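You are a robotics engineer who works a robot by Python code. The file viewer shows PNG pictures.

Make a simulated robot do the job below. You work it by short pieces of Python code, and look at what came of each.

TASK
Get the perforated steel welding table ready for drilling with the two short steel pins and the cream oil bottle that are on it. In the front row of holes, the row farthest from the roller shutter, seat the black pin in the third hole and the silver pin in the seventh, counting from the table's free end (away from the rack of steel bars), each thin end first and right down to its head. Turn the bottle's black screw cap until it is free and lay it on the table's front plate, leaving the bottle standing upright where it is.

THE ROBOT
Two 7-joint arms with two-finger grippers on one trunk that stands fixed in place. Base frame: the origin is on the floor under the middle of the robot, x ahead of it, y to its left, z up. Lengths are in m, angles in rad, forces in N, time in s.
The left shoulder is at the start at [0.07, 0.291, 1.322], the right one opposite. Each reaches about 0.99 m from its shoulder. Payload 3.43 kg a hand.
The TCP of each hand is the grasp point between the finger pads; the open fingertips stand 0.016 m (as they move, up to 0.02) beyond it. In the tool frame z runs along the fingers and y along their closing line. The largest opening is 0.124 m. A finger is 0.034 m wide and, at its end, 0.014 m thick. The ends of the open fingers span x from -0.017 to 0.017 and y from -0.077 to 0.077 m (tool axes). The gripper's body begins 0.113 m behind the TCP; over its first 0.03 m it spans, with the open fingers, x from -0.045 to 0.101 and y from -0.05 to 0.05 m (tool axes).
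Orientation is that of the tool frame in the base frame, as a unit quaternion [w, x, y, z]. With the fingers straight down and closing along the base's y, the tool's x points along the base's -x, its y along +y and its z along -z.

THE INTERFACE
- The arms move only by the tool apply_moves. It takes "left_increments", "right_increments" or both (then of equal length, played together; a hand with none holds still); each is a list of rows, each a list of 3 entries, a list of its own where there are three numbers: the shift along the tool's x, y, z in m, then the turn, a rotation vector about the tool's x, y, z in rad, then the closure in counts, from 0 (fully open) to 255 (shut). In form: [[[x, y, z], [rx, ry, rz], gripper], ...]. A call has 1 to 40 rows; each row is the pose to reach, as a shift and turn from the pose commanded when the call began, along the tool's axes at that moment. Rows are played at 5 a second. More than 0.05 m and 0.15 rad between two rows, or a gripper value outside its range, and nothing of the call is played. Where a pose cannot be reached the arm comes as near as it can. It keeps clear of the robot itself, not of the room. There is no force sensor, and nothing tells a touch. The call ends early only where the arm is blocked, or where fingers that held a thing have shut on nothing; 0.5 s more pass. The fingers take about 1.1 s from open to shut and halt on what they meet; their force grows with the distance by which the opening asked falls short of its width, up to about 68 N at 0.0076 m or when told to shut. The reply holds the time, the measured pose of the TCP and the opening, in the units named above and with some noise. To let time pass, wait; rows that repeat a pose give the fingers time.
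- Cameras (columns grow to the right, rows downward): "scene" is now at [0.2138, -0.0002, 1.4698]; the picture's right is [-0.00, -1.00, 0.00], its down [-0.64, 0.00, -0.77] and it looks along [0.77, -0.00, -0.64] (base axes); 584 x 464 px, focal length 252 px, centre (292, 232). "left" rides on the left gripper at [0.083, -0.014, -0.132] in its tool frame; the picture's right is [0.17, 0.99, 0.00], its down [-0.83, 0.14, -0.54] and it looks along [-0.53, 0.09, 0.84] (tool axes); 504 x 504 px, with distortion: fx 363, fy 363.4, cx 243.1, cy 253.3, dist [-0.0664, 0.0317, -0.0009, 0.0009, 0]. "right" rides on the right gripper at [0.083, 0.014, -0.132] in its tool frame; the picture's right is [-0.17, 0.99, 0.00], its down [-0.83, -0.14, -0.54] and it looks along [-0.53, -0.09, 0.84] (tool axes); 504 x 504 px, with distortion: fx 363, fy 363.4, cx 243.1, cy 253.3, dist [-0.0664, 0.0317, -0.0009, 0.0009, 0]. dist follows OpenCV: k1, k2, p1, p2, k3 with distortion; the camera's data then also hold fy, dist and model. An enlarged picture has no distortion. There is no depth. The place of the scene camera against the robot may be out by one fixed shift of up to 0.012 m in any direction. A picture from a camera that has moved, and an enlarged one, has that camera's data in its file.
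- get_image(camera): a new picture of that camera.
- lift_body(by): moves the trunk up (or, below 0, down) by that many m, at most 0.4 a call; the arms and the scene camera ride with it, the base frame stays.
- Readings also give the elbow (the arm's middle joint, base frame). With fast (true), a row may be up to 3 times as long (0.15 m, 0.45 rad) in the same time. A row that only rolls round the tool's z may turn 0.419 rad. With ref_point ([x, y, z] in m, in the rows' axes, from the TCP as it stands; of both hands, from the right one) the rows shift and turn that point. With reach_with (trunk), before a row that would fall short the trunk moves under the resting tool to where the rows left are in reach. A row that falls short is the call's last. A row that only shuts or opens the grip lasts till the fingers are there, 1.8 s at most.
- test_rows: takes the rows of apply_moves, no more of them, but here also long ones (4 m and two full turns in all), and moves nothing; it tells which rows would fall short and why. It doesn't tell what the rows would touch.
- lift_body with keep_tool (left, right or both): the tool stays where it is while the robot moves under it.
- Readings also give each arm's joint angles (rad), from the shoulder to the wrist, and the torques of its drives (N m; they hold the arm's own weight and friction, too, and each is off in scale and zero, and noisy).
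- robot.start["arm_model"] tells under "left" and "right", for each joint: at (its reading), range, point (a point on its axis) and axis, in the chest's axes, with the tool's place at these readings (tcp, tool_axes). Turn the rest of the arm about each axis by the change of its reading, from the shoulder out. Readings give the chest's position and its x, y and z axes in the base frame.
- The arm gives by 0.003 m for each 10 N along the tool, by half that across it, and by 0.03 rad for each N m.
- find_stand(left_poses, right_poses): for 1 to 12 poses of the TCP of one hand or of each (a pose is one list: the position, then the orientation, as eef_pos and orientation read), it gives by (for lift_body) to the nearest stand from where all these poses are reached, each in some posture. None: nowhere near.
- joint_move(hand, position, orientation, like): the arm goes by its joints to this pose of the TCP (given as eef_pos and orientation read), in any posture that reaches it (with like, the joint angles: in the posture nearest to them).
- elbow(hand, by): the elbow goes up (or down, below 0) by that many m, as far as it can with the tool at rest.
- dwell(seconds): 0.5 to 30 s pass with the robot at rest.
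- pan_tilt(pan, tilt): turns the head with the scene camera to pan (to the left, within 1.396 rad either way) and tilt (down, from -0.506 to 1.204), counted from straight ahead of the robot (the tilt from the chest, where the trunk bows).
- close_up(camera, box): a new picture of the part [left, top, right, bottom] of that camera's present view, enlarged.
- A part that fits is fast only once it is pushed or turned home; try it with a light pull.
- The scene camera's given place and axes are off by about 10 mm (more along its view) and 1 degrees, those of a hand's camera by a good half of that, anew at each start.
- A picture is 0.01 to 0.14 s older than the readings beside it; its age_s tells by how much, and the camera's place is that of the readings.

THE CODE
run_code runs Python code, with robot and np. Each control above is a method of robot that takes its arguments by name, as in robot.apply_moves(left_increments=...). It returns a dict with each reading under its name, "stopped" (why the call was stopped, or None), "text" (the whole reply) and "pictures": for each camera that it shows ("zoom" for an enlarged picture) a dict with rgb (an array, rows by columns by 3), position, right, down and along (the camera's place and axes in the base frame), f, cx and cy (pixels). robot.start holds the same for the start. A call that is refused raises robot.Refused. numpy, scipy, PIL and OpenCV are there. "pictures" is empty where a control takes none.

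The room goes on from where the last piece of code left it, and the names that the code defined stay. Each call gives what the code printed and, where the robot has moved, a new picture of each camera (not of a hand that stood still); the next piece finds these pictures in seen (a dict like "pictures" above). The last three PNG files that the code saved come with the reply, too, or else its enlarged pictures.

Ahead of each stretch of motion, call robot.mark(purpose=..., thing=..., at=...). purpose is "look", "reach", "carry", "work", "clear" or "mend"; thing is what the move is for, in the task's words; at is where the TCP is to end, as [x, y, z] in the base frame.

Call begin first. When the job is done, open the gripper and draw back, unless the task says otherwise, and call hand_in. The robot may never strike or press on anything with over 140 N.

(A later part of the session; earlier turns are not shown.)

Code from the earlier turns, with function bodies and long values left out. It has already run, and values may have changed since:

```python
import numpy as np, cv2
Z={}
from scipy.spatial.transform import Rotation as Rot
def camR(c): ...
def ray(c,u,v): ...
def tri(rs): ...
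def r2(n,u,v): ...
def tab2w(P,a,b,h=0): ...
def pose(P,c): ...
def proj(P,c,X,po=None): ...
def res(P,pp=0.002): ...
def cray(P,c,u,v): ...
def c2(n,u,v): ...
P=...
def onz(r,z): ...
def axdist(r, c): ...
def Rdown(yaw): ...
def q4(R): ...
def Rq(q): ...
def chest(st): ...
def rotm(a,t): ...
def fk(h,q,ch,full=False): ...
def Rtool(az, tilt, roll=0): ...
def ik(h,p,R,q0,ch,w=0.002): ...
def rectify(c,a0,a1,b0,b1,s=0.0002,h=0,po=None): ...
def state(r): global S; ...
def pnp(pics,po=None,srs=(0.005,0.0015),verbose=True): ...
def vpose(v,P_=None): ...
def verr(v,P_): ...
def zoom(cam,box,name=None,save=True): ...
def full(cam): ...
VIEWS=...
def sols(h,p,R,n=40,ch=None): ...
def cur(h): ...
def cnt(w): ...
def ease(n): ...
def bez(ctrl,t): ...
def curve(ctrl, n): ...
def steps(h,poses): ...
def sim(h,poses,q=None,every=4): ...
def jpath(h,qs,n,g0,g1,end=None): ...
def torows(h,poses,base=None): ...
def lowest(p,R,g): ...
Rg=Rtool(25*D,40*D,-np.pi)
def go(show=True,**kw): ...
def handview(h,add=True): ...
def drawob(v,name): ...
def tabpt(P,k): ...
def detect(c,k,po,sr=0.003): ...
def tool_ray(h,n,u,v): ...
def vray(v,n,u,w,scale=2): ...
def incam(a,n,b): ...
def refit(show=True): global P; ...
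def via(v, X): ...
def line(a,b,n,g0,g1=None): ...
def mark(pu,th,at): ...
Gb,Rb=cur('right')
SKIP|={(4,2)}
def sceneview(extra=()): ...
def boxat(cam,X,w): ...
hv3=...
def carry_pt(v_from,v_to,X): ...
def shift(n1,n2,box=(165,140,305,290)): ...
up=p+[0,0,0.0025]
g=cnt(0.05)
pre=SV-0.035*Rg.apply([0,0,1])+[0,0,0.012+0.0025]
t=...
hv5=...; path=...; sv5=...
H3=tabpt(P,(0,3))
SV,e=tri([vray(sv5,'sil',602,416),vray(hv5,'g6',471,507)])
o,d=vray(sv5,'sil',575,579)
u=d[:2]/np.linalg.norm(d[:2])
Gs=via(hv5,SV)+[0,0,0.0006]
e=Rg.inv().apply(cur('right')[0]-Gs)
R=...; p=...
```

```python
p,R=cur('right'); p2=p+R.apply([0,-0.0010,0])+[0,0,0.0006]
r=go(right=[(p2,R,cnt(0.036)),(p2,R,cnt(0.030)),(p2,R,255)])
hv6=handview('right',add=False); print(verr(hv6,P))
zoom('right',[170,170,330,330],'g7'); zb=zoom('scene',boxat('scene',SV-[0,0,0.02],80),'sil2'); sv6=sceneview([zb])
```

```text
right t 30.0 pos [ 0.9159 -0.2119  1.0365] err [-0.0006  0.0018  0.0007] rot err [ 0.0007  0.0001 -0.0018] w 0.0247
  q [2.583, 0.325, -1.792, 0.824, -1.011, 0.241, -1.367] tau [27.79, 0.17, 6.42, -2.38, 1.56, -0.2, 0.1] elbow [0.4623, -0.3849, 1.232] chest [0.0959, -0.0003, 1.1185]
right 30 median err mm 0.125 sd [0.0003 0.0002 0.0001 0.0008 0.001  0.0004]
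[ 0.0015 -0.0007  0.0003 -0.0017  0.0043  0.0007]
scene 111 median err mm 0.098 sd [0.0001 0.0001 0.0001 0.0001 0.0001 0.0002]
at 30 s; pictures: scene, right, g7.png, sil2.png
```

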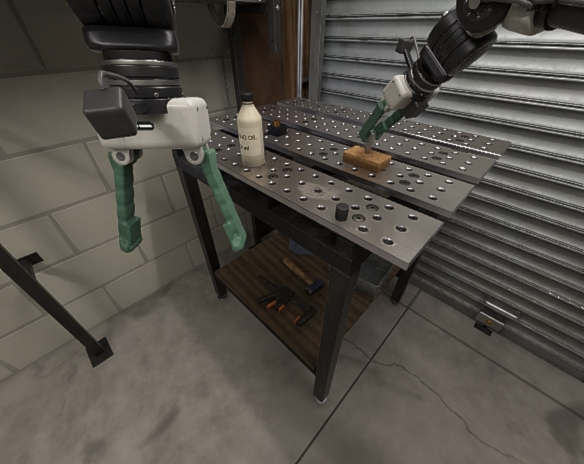

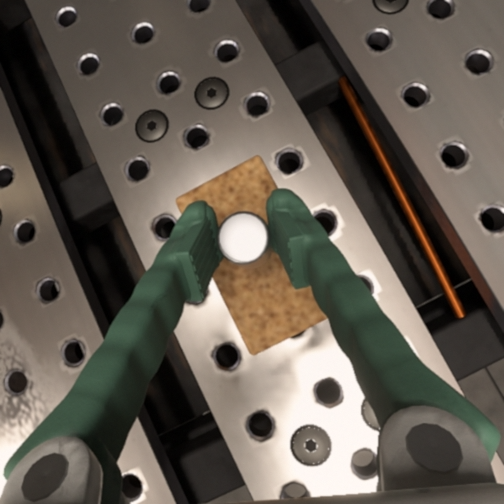

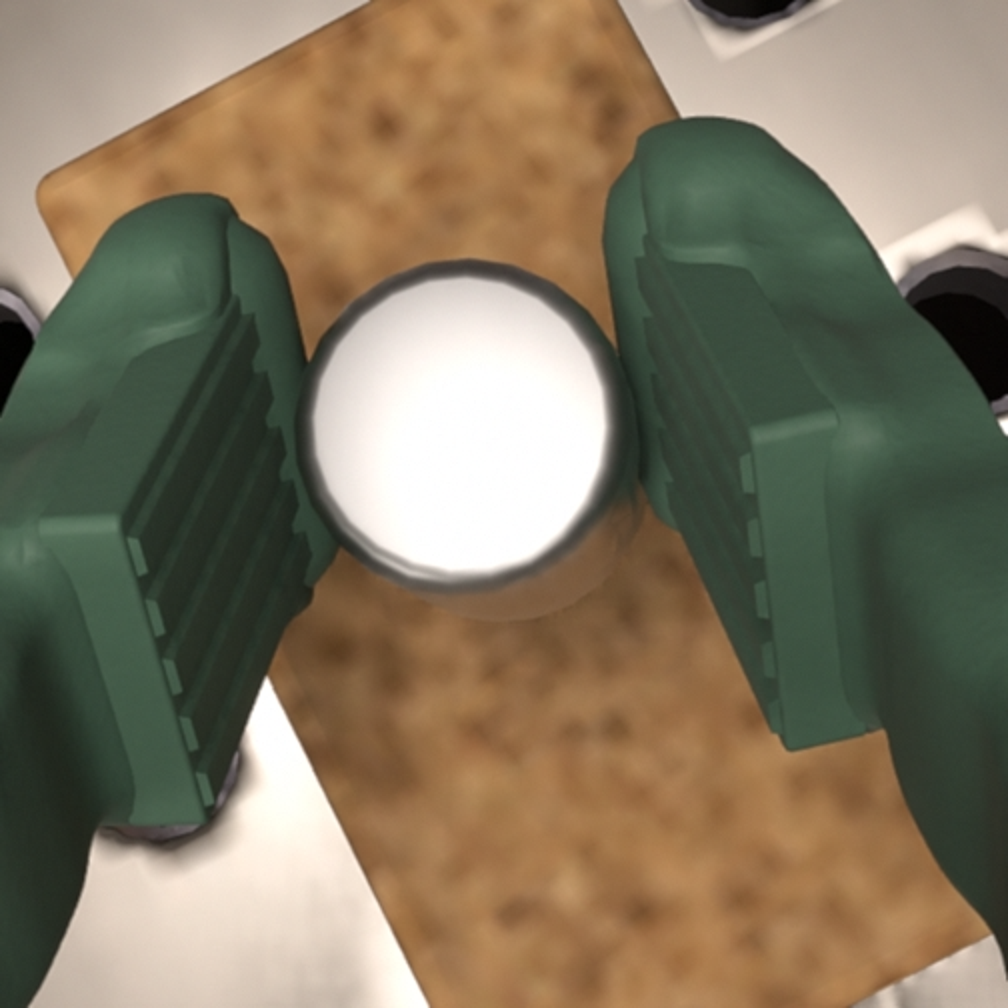

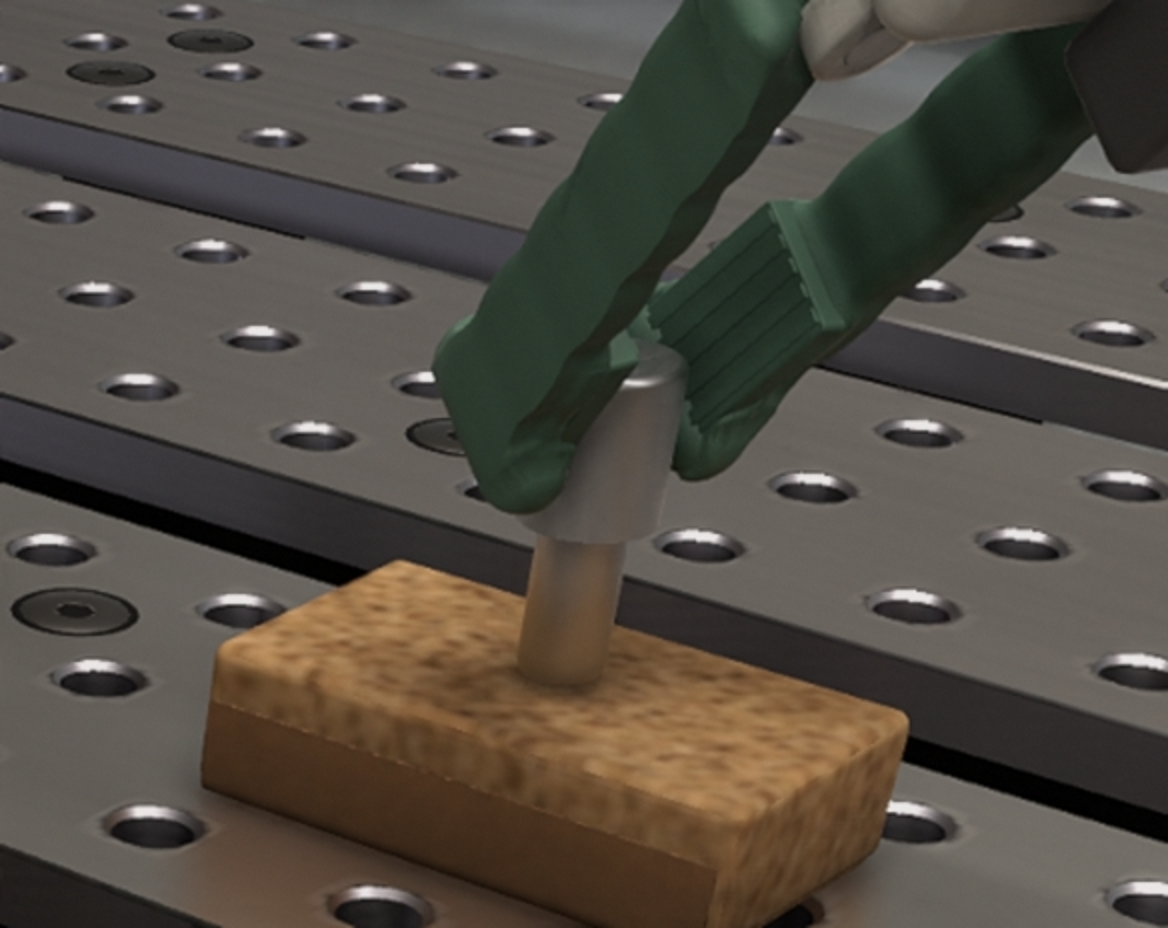

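```python
H7=tabpt(P,(0,7)); p,R=cur('right'); Gs2=p.copy()
SVtip=np.r_[SV[:2],0.9803]
T7=H7+[0,0,0.0278]; above=T7+[0,-0.001,0.039]
path=[(bez([p,p+[0,0,0.045],above+[0.01,-0.025,0.06],above],t),R,255) for t in ease(18)]
print(steps('right',path),[(x[0]-p).round(3) for x in path[:9]])
mark('carry','silver pin',T7)
r=go(right=path)
SKIP.add((0,7))
hv7=handview('right'); zb=zoom('scene',boxat('scene',H7+[0,0,0.03],66),'pin_h7'); sv7=sceneview([zb]); zoom('right',[170,170,330,330],'g8'); print(shift('g7','g8'))
print('top',carry_pt(hv6,hv7,SV)-H7,'tip',carry_pt(hv6,hv7,SVtip)-H7)
zoom('scene',[235,130,425,281],'b')
```

```text
(np.float64(0.03), 0) [array([-0.   ,  0.   ,  0.003]), array([-0.001,  0.002,  0.006]), array([-0.002,  0.005,  0.011]), array([-0.005,  0.012,  0.016]), array([-0.01 ,  0.024,  0.021]), array([-0.017,  0.04 ,  0.026]), array([-0.026,  0.061,  0.029]), array([-0.037,  0.086,  0.03 ]), array([-0.049,  0.113,  0.03 ])]
right t 34.0 pos [0.8104 0.0321 1.018 ] err [-0.0004 -0.0015  0.0001] rot err [-0.0007 -0.0001  0.0018] w 0.0247
  q [2.588, 0.073, -1.676, 1.169, -1.098, -0.08, -0.864] tau [26.56, 2.8, 8.28, -3.16, 1.62, -0.58, 0.04] elbow [0.4716, -0.2865, 1.242] chest [0.0955, -0.0011, 1.1179]
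right 20 median err mm 0.1 sd [0.0008 0.0005 0.0003 0.0021 0.0034 0.0007]
scene 97 median err mm 0.096 sd [0.0001 0.0002 0.0001 0.0001 0.0001 0.0002]
(4, 1, 0.76)
top [ 0.0002 -0.0022  0.0666] tip [ 0.0004 -0.0024  0.0105]
at 34 s; pictures: scene, right, pin_h7.png, g8.png, b.png
```

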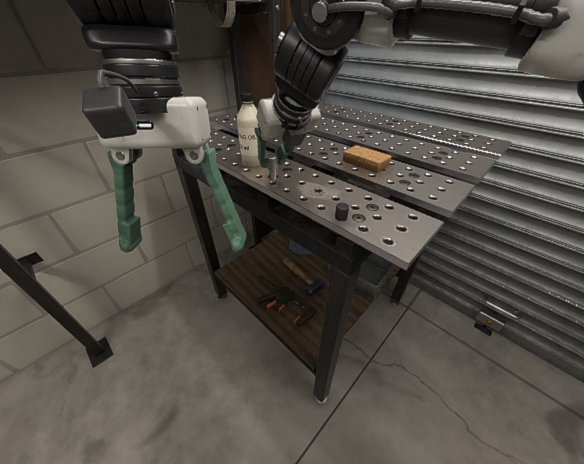

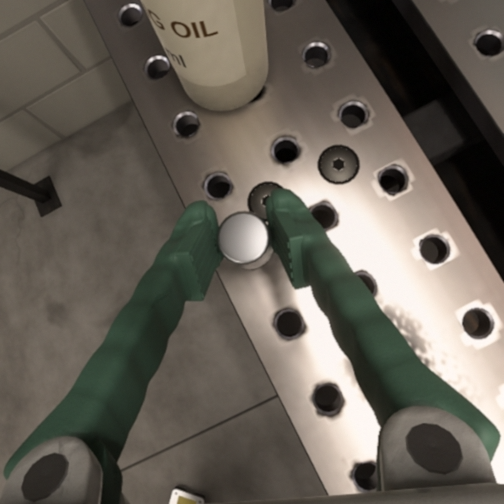

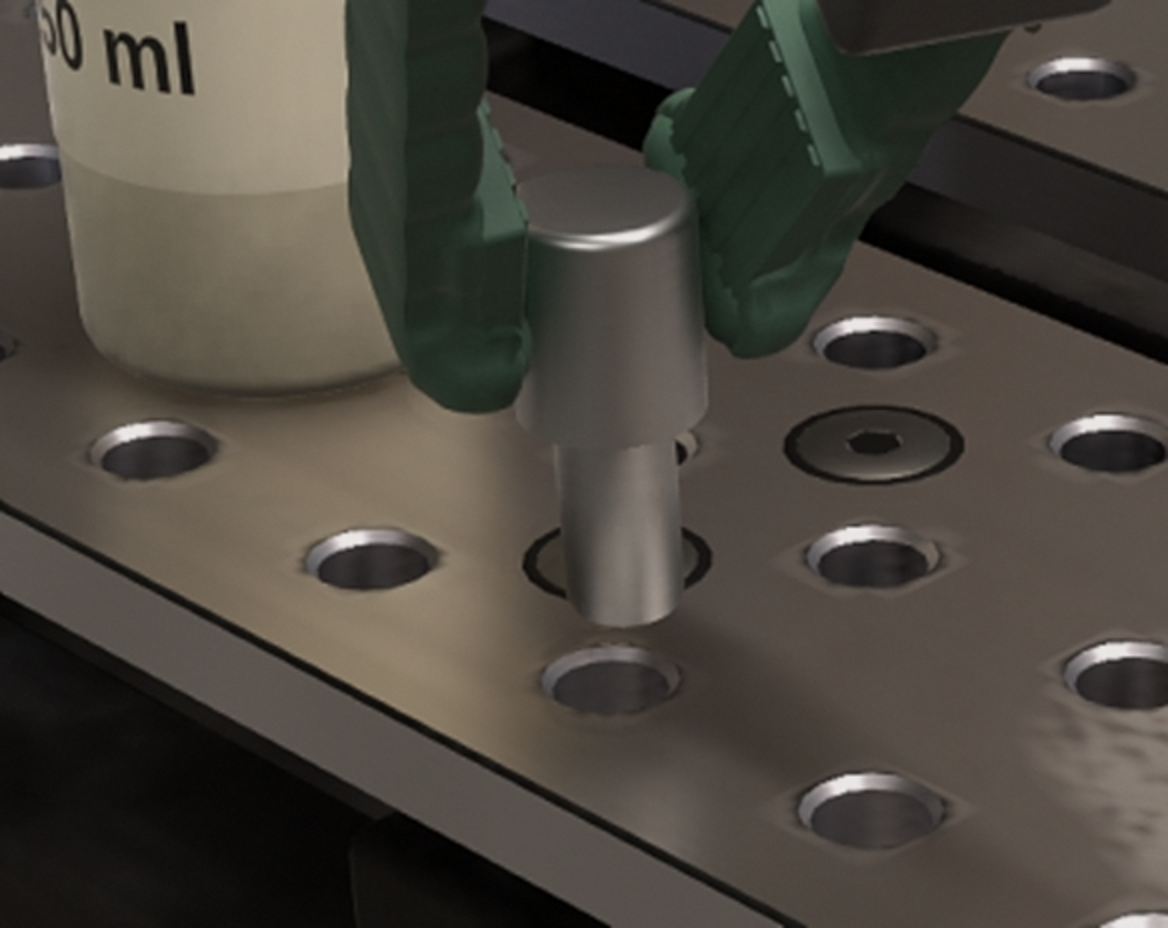

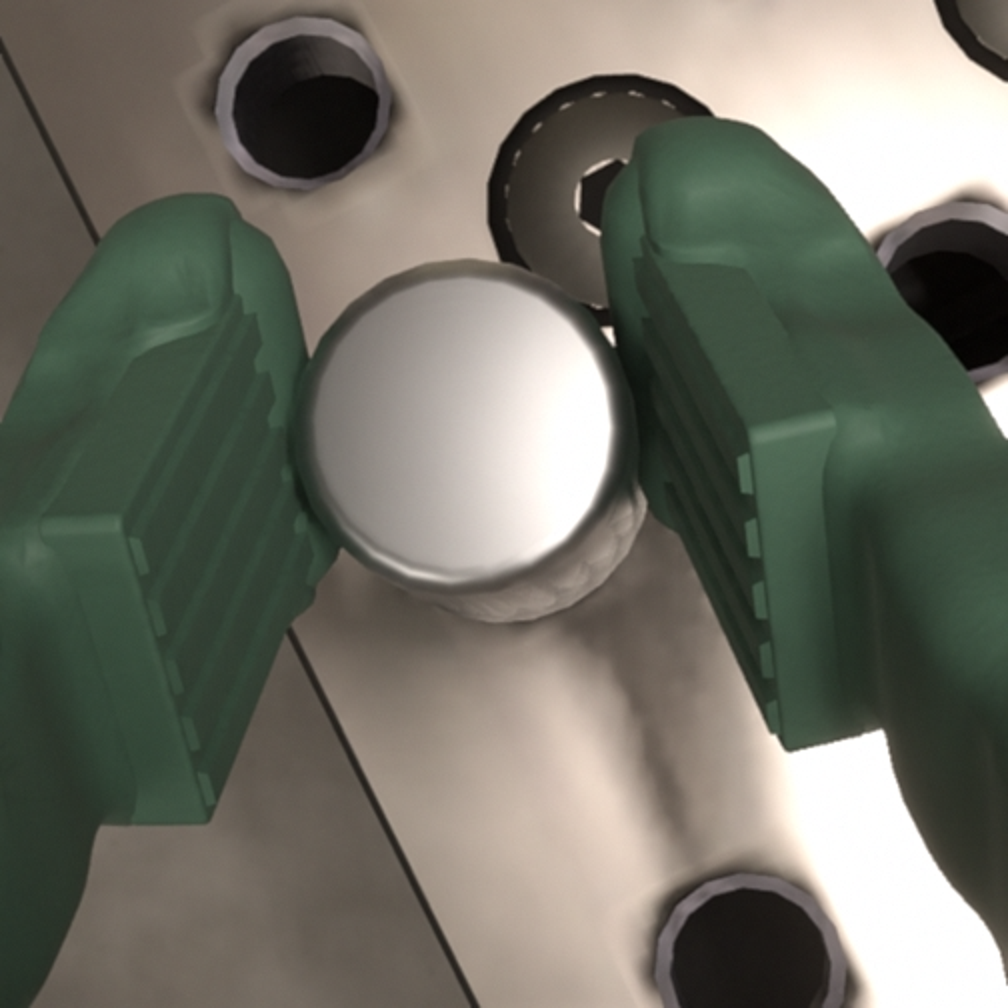

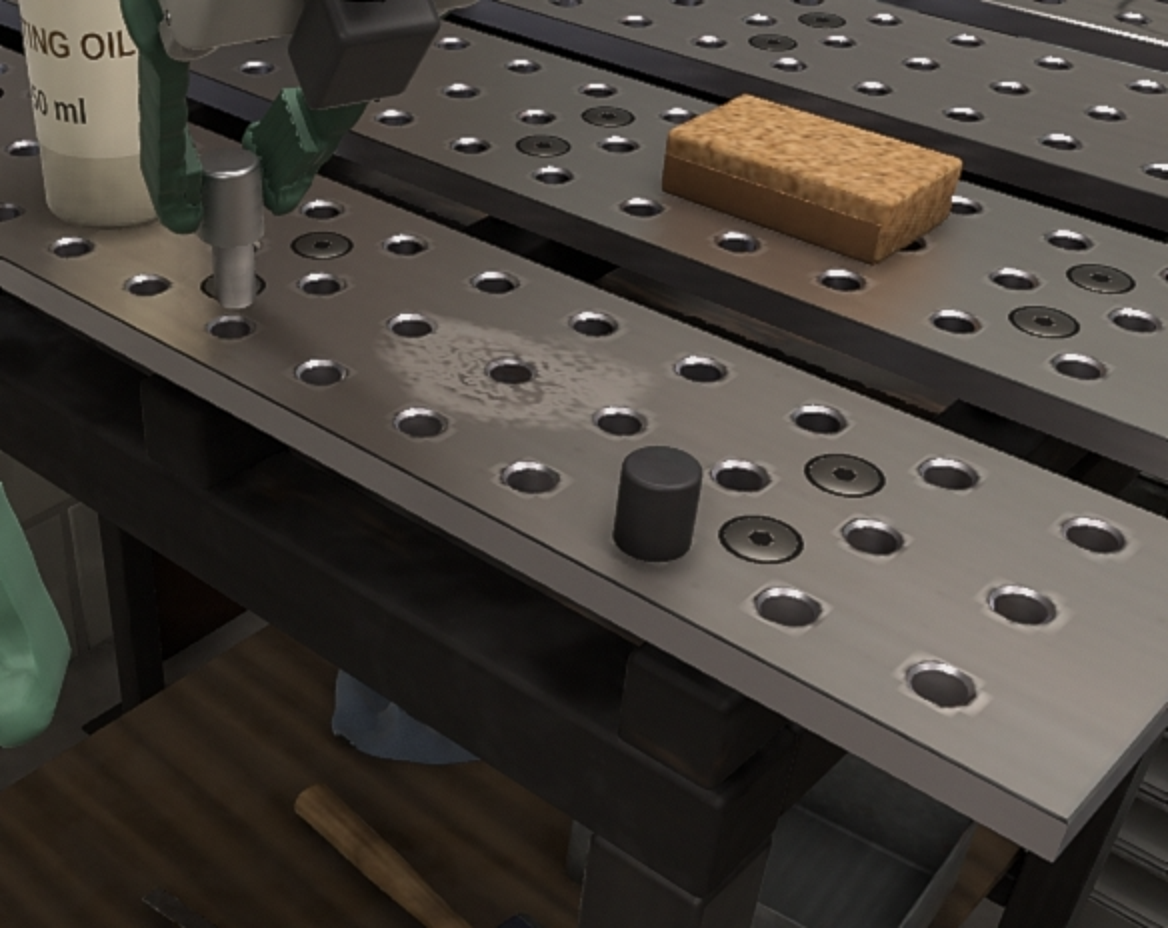

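```python
print([axdist(vray(sv7,'pin_h7',*uv),H7) for uv in [(565,595),(684,590),(554,450),(676,445),(516,410),(708,400),(698,200)]])
X,e=tri([vray(sv7,'pin_h7',600,205),vray(hv7,'g8',465,426)]); print('top',X-H7,e)
print('head base (hand cam)',onz(vray(hv7,'g8',505,483),H7[2]+0.039)-H7,' black ref',onz(vray(hv3,'g3',499,489),H3[2]+0.038)-H3,onz(vray(hv3,'g3',469,433),H3[2]+0.0648)-H3)
print('near edges',axdist(vray(sv7,'pin_h7',626,626),H7+[-0.0068,-0.0027,0]),axdist(vray(sv7,'pin_h7',612,446),H7+[-0.0123,-0.0027,0]),axdist(vray(sv7,'pin_h7',600,249),H7+[-0.0123,-0.0027,0]),H7)
print((cur('right')[1]*Rg.inv()).as_rotvec(),(Rb*Rg.inv()).as_rotvec())
```

```text
[(0.0054, 0.9641), (-0.0104, 0.9642), (0.0057, 0.985), (-0.0102, 0.985), (0.0102, 0.9908), (-0.0146, 0.9912), (-0.0143, 1.0181)]
top [-0.0003 -0.0019  0.0669] [np.float64(0.00018673325586997117), np.float64(0.00018673325586994564)]
head base (hand cam) [-0.0005 -0.0022  0.039 ]  black ref [0.0002 0.0003 0.038 ] [0.0009 0.0001 0.0648]
near edges (-0.0002, 0.9628) (-0.0001, 0.9911) (0.0001, 1.0173) [0.8108 0.0346 0.9511]
[0.0009 0.0024 0.0017] [-0.0021  0.0017 -0.0015]
at 34 s; pictures: none, as the robot has not moved
```

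```python
p,R=cur('right'); seat=p+[0.0002,0.0018,-0.0394]; R2=Rot.from_rotvec([0.009,0,0])*R
mark('carry','silver pin',seat)
path=[]
for dz,f in [(-.001,.45),(-.003,.85),(-.006,1),(-.009,1),(-.012,1),(-.015,1),(-.018,1)]:
    path.append((p+np.r_[(seat-p)[:2]*f,dz],Rot.from_rotvec([0.009*f,0,0])*R,255))
r=go(right=path)
zoom('right',[170,170,330,330],'g9',False); print(shift('g8','g9'))
zb=zoom('scene',boxat('scene',H7+[0,0,0.03],66),'pin_h7')
```

```text
right t 35.7 pos [0.8109 0.0356 1.0074] err [0.0003 0.0017 0.0074] rot err [ 0.0049 -0.0098 -0.0023] w 0.0247
  q [2.564, 0.084, -1.677, 1.196, -1.068, -0.117, -0.853] tau [18.27, 0.87, 4.76, -0.9, -0.42, 0.97, 0.12] elbow [0.4792, -0.2914, 1.2299] chest [0.0953, 0.0005, 1.1184]
(0, 0, 0.99)
at 36 s; pictures: scene, right, pin_h7.png
```

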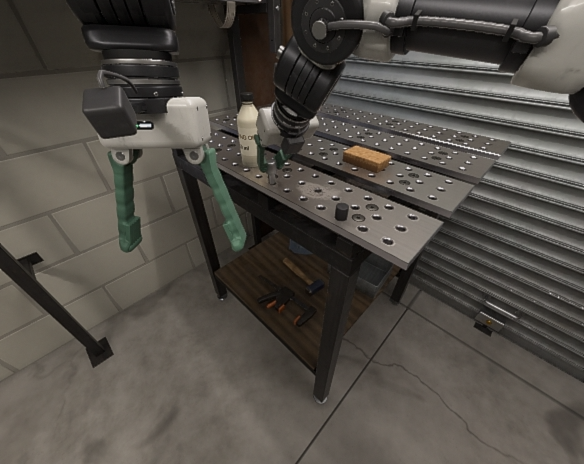

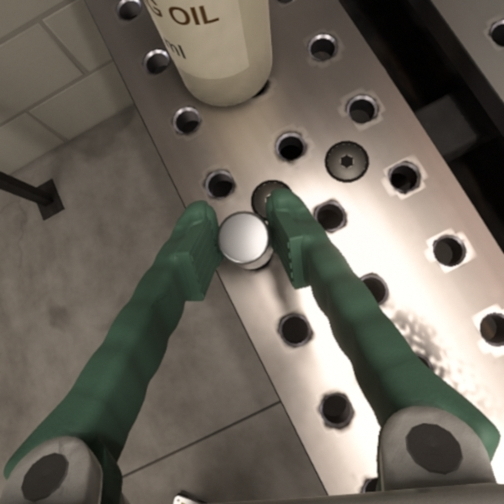

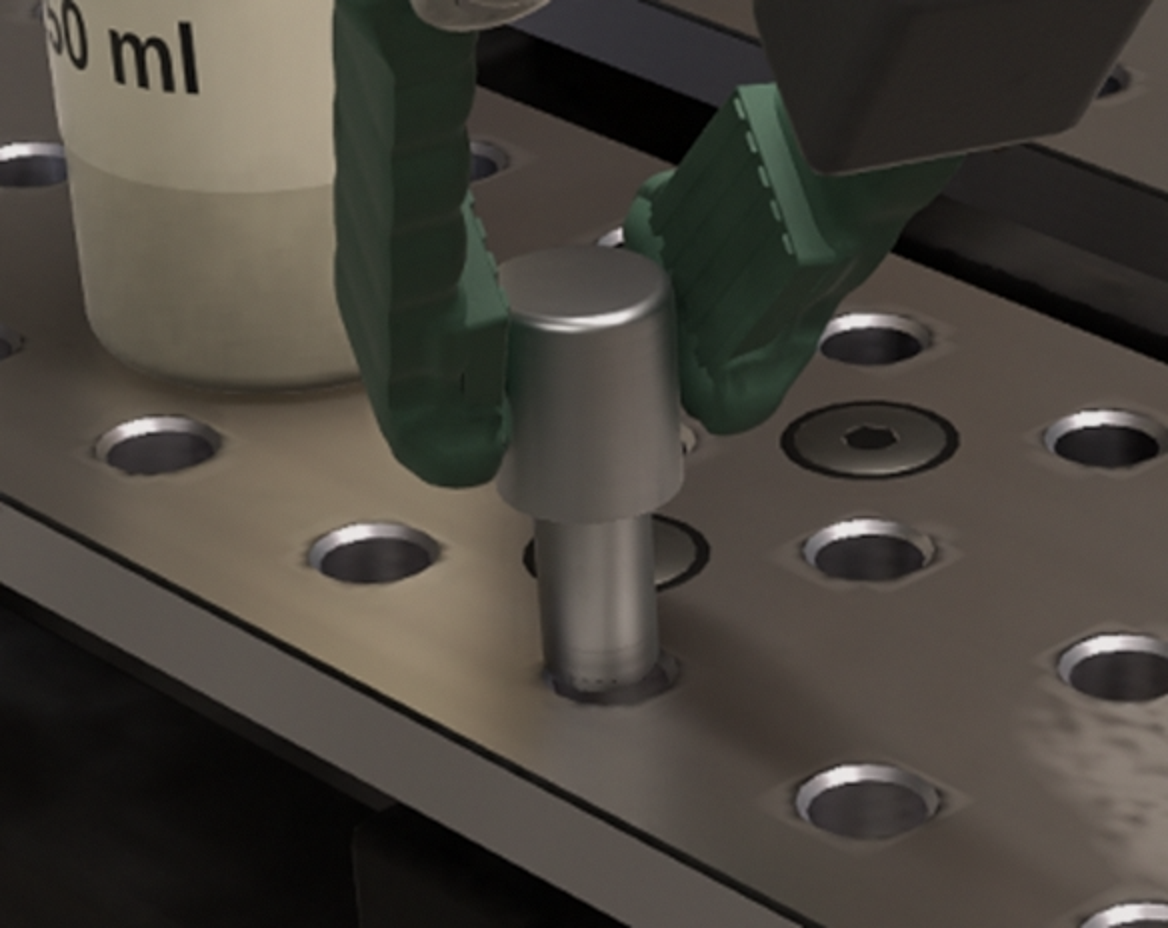

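```python
hv8=handview('right',add=False); sv8=sceneview([Z['pin_h7']])
print([axdist(vray(sv8,'pin_h7',*uv),H7) for uv in [(543,655),(659,650),(535,522),(652,518),(496,485),(684,475)]])
X,e=tri([vray(sv8,'pin_h7',578,288),vray(hv8,'g9',465,426)]); print('top',X-H7,e)
print('top',carry_pt(hv6,hv8,SV)-H7,'tip',carry_pt(hv6,hv8,SVtip)-H7)
print('tip near edge',onz(vray(sv8,'pin_h7',603,687),H7[2])-H7)
print(verr(hv7,P),verr(hv8,P))
zoom('scene',boxat('scene',H7+[0,0,0.008],34),'a'); zoom('right',[200,200,300,300],'b')
```

```text
right 17 median err mm 0.079 sd [0.0008 0.0006 0.0003 0.0025 0.0036 0.0009]
scene 93 median err mm 0.115 sd [0.0001 0.0002 0.0001 0.0001 0.0001 0.0002]
[(0.0089, 0.9543), (-0.0069, 0.9542), (0.0088, 0.974), (-0.0068, 0.9739), (0.0136, 0.9797), (-0.0113, 0.98)]
top [0.0009 0.0015 0.055 ] [np.float64(0.00012156497183941427), np.float64(0.00012156497183937864)]
top [0.0013 0.001  0.0551] tip [ 0.0019  0.0014 -0.0009]
tip near edge [-0.004   0.0007  0.    ]
[-0.002   0.0006  0.0016 -0.0032 -0.0011  0.0004] [ 0.0019  0.0008  0.0009 -0.0067  0.008   0.0006]
at 36 s; pictures: a.png, b.png
```

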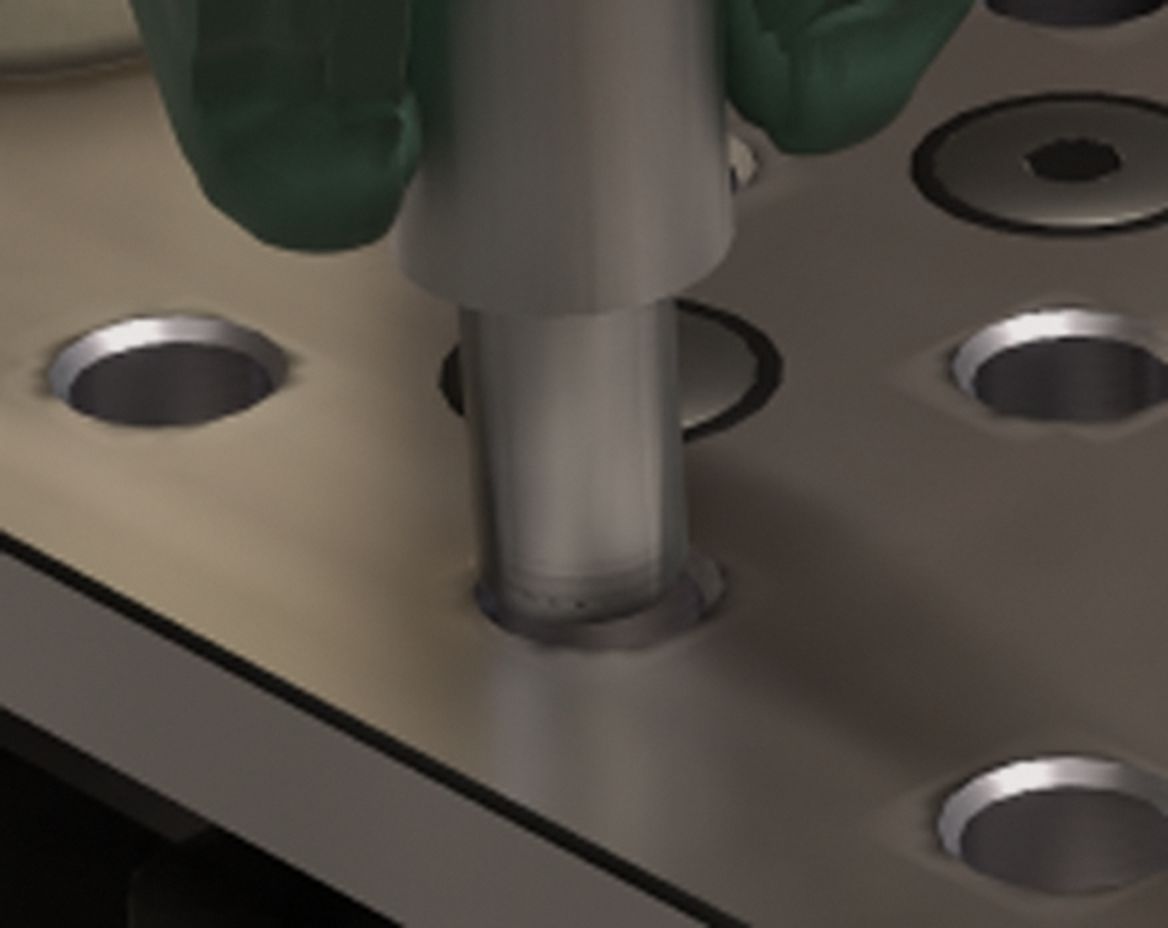

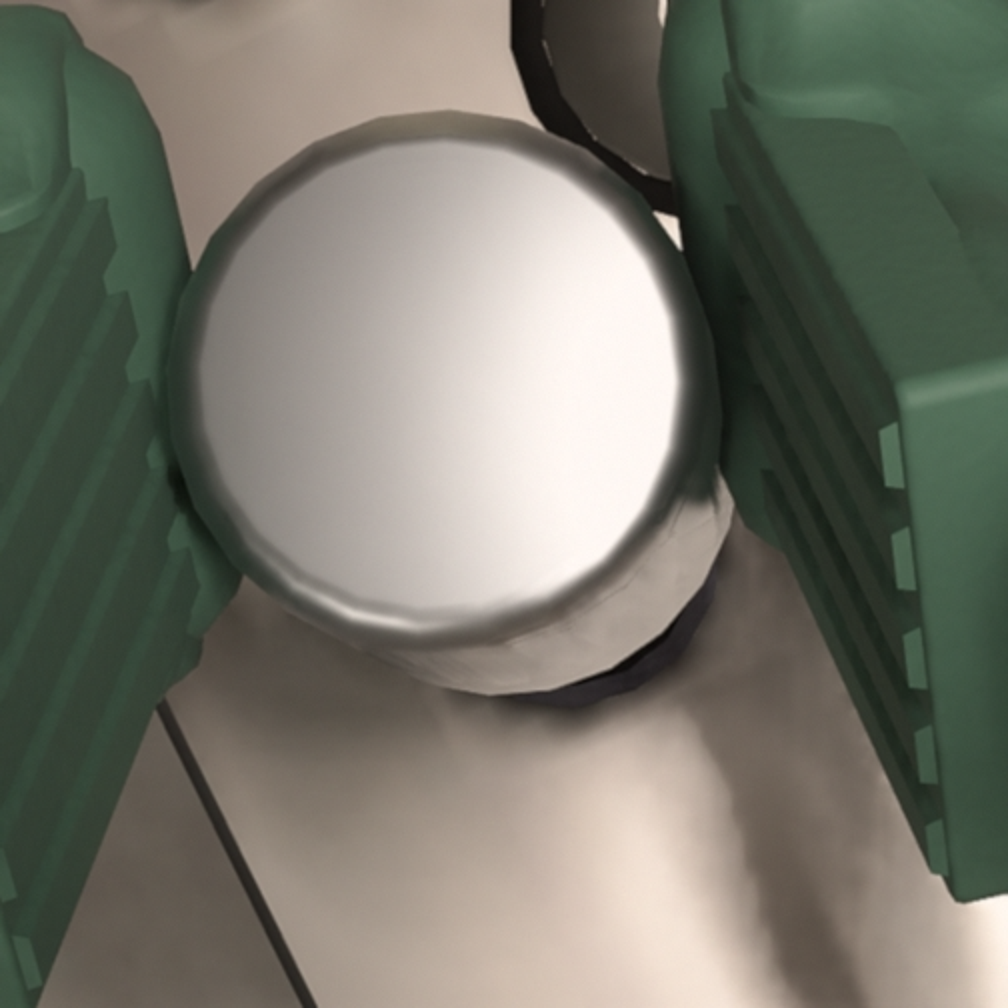

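```python
p,R=cur('right'); mark('mend','silver pin',p+[-0.0011,-0.0007,0.002])
r=go(right=[(p+[0,0,0.004],R,255),(p+[-0.0005,-0.0003,0.008],R,255),(p+[-0.0011,-0.0007,0.0095],R,255)])
hv9=handview('right',add=False); zb=zoom('scene',boxat('scene',H7+[0,0,0.03],66),'pin_h7'); sv9=sceneview([zb]); zoom('right',[170,170,330,330],'g9')
print('top',carry_pt(hv6,hv9,SV)-H7,'tip',carry_pt(hv6,hv9,SVtip)-H7,verr(hv9,P),(cur('right')[1]*Rg.inv()).as_rotvec())
```

```text
right t 36.6 pos [0.8099 0.034  1.0085] err [ 0.0001 -0.0009 -0.0084] rot err [-0.0061  0.007   0.0007] w 0.0247
  q [2.571, 0.077, -1.674, 1.182, -1.082, -0.101, -0.859] tau [26.94, 3.07, 8.53, -3.12, 1.5, -0.6, 0.09] elbow [0.4751, -0.2906, 1.2318] chest [0.0953, -0.0, 1.1188]
right 17 median err mm 0.085 sd [0.0008 0.0006 0.0004 0.0026 0.0037 0.0009]
scene 94 median err mm 0.112 sd [0.0001 0.0002 0.0001 0.0001 0.0001 0.0002]
top [0.001  0.0011 0.0573] tip [0.0014 0.0014 0.0012] [-0.0009  0.0008 -0.0013 -0.0039 -0.0003 -0.0008] [ 0.0087 -0.0005  0.0001]
at 37 s; pictures: scene, right, pin_h7.png, g9.png
```

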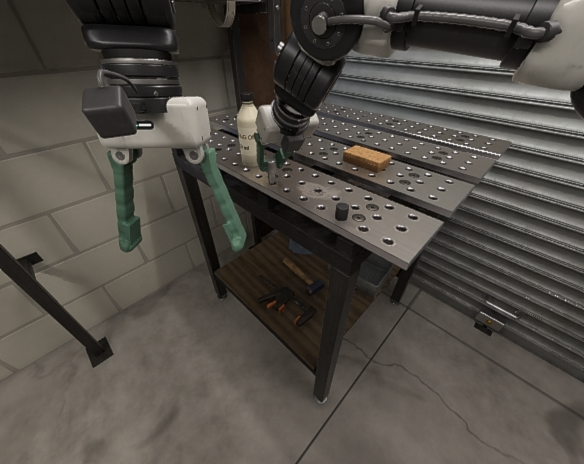

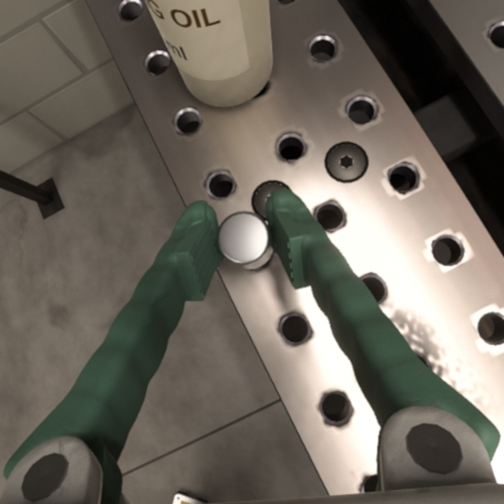

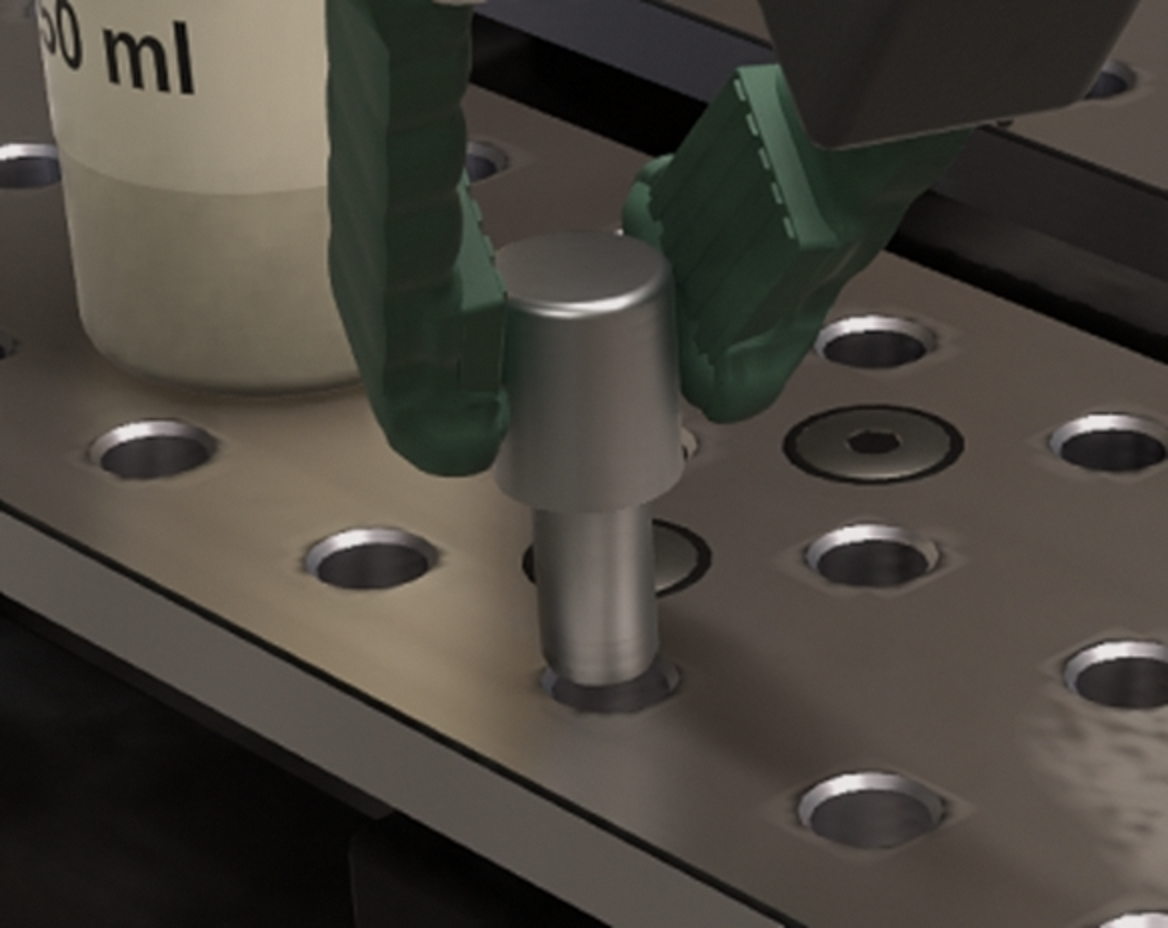

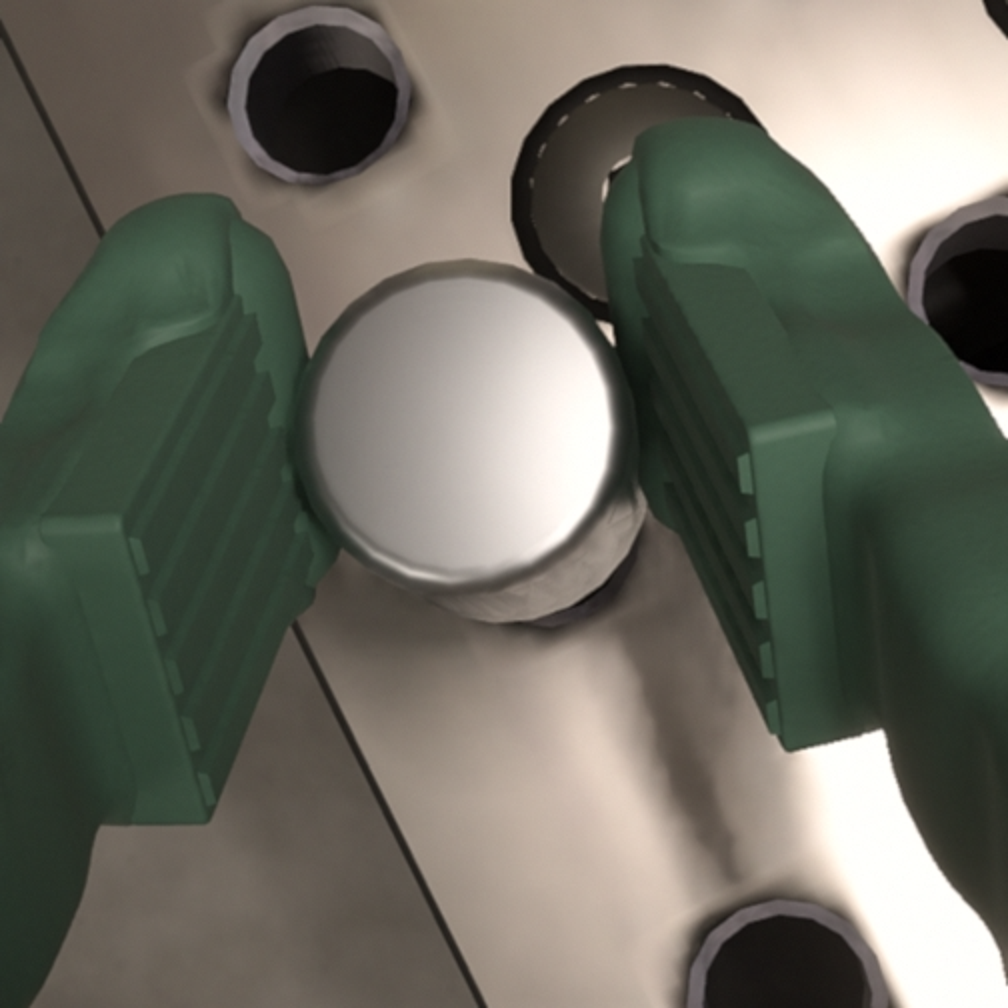

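```python
print([axdist(vray(sv9,'pin_h7',*uv),H7) for uv in [(541,650),(658,648),(533,510),(651,506),(494,475),(683,465)]])
p,R=cur('right'); q=p+[-0.0014,-0.0011,0]; mark('mend','silver pin',q)
r=go(right=[(q,R,255)])
hv9=handview('right',add=False); zb=zoom('scene',boxat('scene',H7+[0,0,0.03],66),'pin_h7'); sv9=sceneview([zb]); zoom('right',[170,170,330,330],'g9')
print('top',carry_pt(hv6,hv9,SV)-H7,'tip',carry_pt(hv6,hv9,SVtip)-H7,verr(hv9,P),(cur('right')[1]*Rg.inv()).as_rotvec())
```

```text
[(0.009, 0.9561), (-0.0067, 0.9557), (0.0088, 0.9766), (-0.0067, 0.9764), (0.0136, 0.9818), (-0.0111, 0.9821)]
right t 37.1 pos [0.8093 0.0348 1.0086] err [0.0008 0.0019 0.0001] rot err [0. 0. 0.] w 0.0247
  q [2.571, 0.084, -1.672, 1.192, -1.084, -0.105, -0.855] tau [26.35, 3.33, 8.72, -2.59, 1.64, -0.74, 0.11] elbow [0.4793, -0.2906, 1.2302] chest [0.0954, -0.0, 1.1188]
right 17 median err mm 0.091 sd [0.0009 0.0006 0.0004 0.0025 0.0037 0.0009]
scene 93 median err mm 0.101 sd [0.0001 0.0002 0.0001 0.0001 0.0001 0.0002]
top [-0.0003 -0.0003  0.0576] tip [0.0002 0.     0.0015] [ 0.      0.0001  0.0004 -0.0042 -0.001   0.0016] [ 0.0087 -0.0005  0.0001]
at 37 s; pictures: scene, pin_h7.png, g9.png
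```

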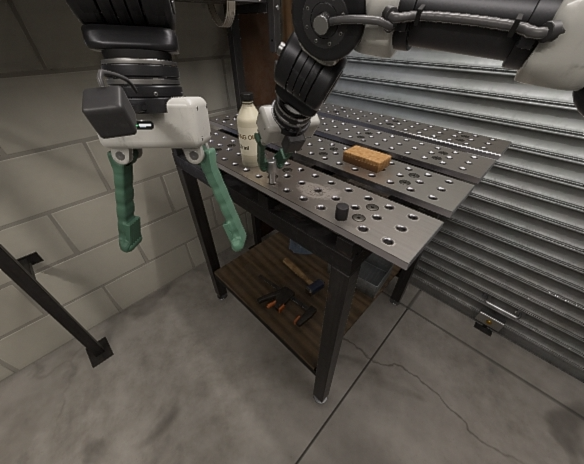

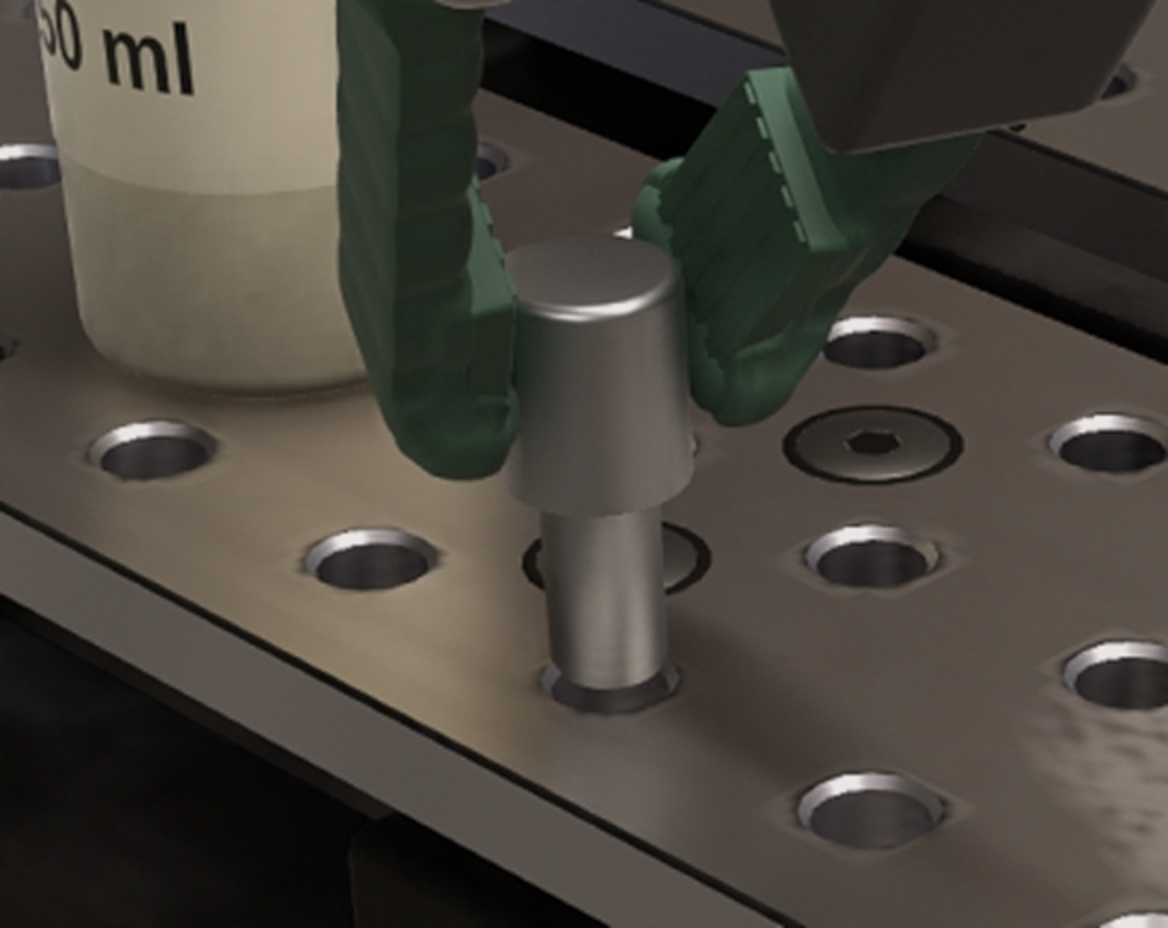

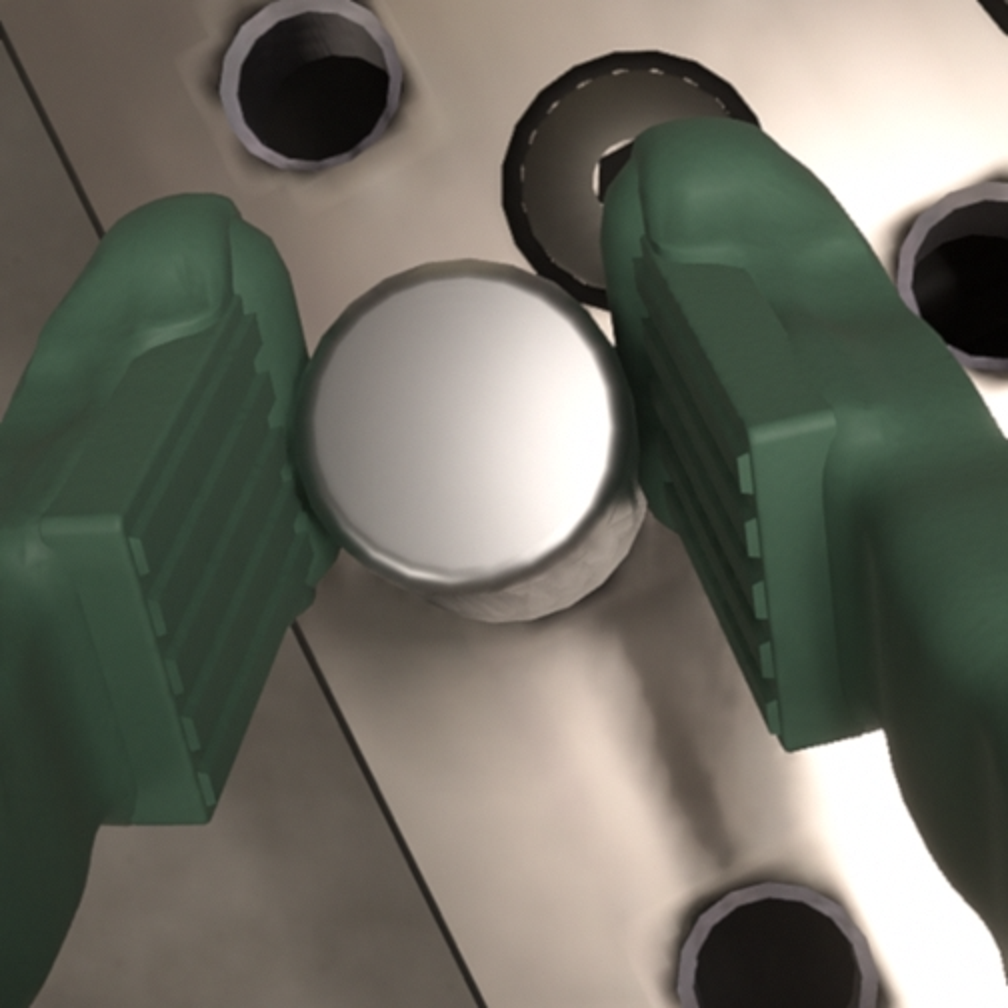

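```python
p,R=cur('right'); z0=p[2]; mark('work','silver pin',p-[0,0,0.0302])
r=go(right=[(p+[-0.0001,0,-dz],R,255) for dz in (0.002,0.0045,0.007,0.010)])
if z0-cur('right')[0][2]>0.0075 and r['right_joint torques'][0]>23.5:
    p,R=cur('right'); r=go(right=line((p,R),(p-[0,0,0.0215],R),6,255))
hv10=handview('right',add=False); zb=zoom('scene',boxat('scene',H7+[0,0,0.03],66),'pin_h7'); zoom('right',[170,170,330,330],'g10',False); print(shift('g9','g10'))
print('top',carry_pt(hv6,hv10,SV)-H7)
```

```text
right t 38.2 pos [0.8095 0.0342 0.9994] err [ 0.0003 -0.0006  0.0008] rot err [ 0.001  -0.0043  0.0001] w 0.0247
  q [2.557, 0.091, -1.676, 1.213, -1.072, -0.126, -0.848] tau [24.83, 2.67, 7.71, -1.64, 0.93, -0.09, 0.13] elbow [0.4769, -0.2939, 1.2254] chest [0.0954, 0.0001, 1.1188]
right t 39.8 pos [0.8102 0.0347 0.9787] err [0.0007 0.0005 0.0008] rot err [ 0.0025  0.0006 -0.0012] w 0.0247
  q [2.534, 0.094, -1.707, 1.229, -1.035, -0.14, -0.838] tau [22.51, 1.0, 6.79, -0.8, 0.13, 0.65, 0.07] elbow [0.4818, -0.293, 1.2194] chest [0.0947, -0.0003, 1.1193]
right 16 median err mm 0.099 sd [0.0009 0.0005 0.0004 0.0025 0.0044 0.001 ]
(0, 0, 0.94)
top [-0.0002 -0.0006  0.0285]
at 40 s; pictures: scene, right, pin_h7.png
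```

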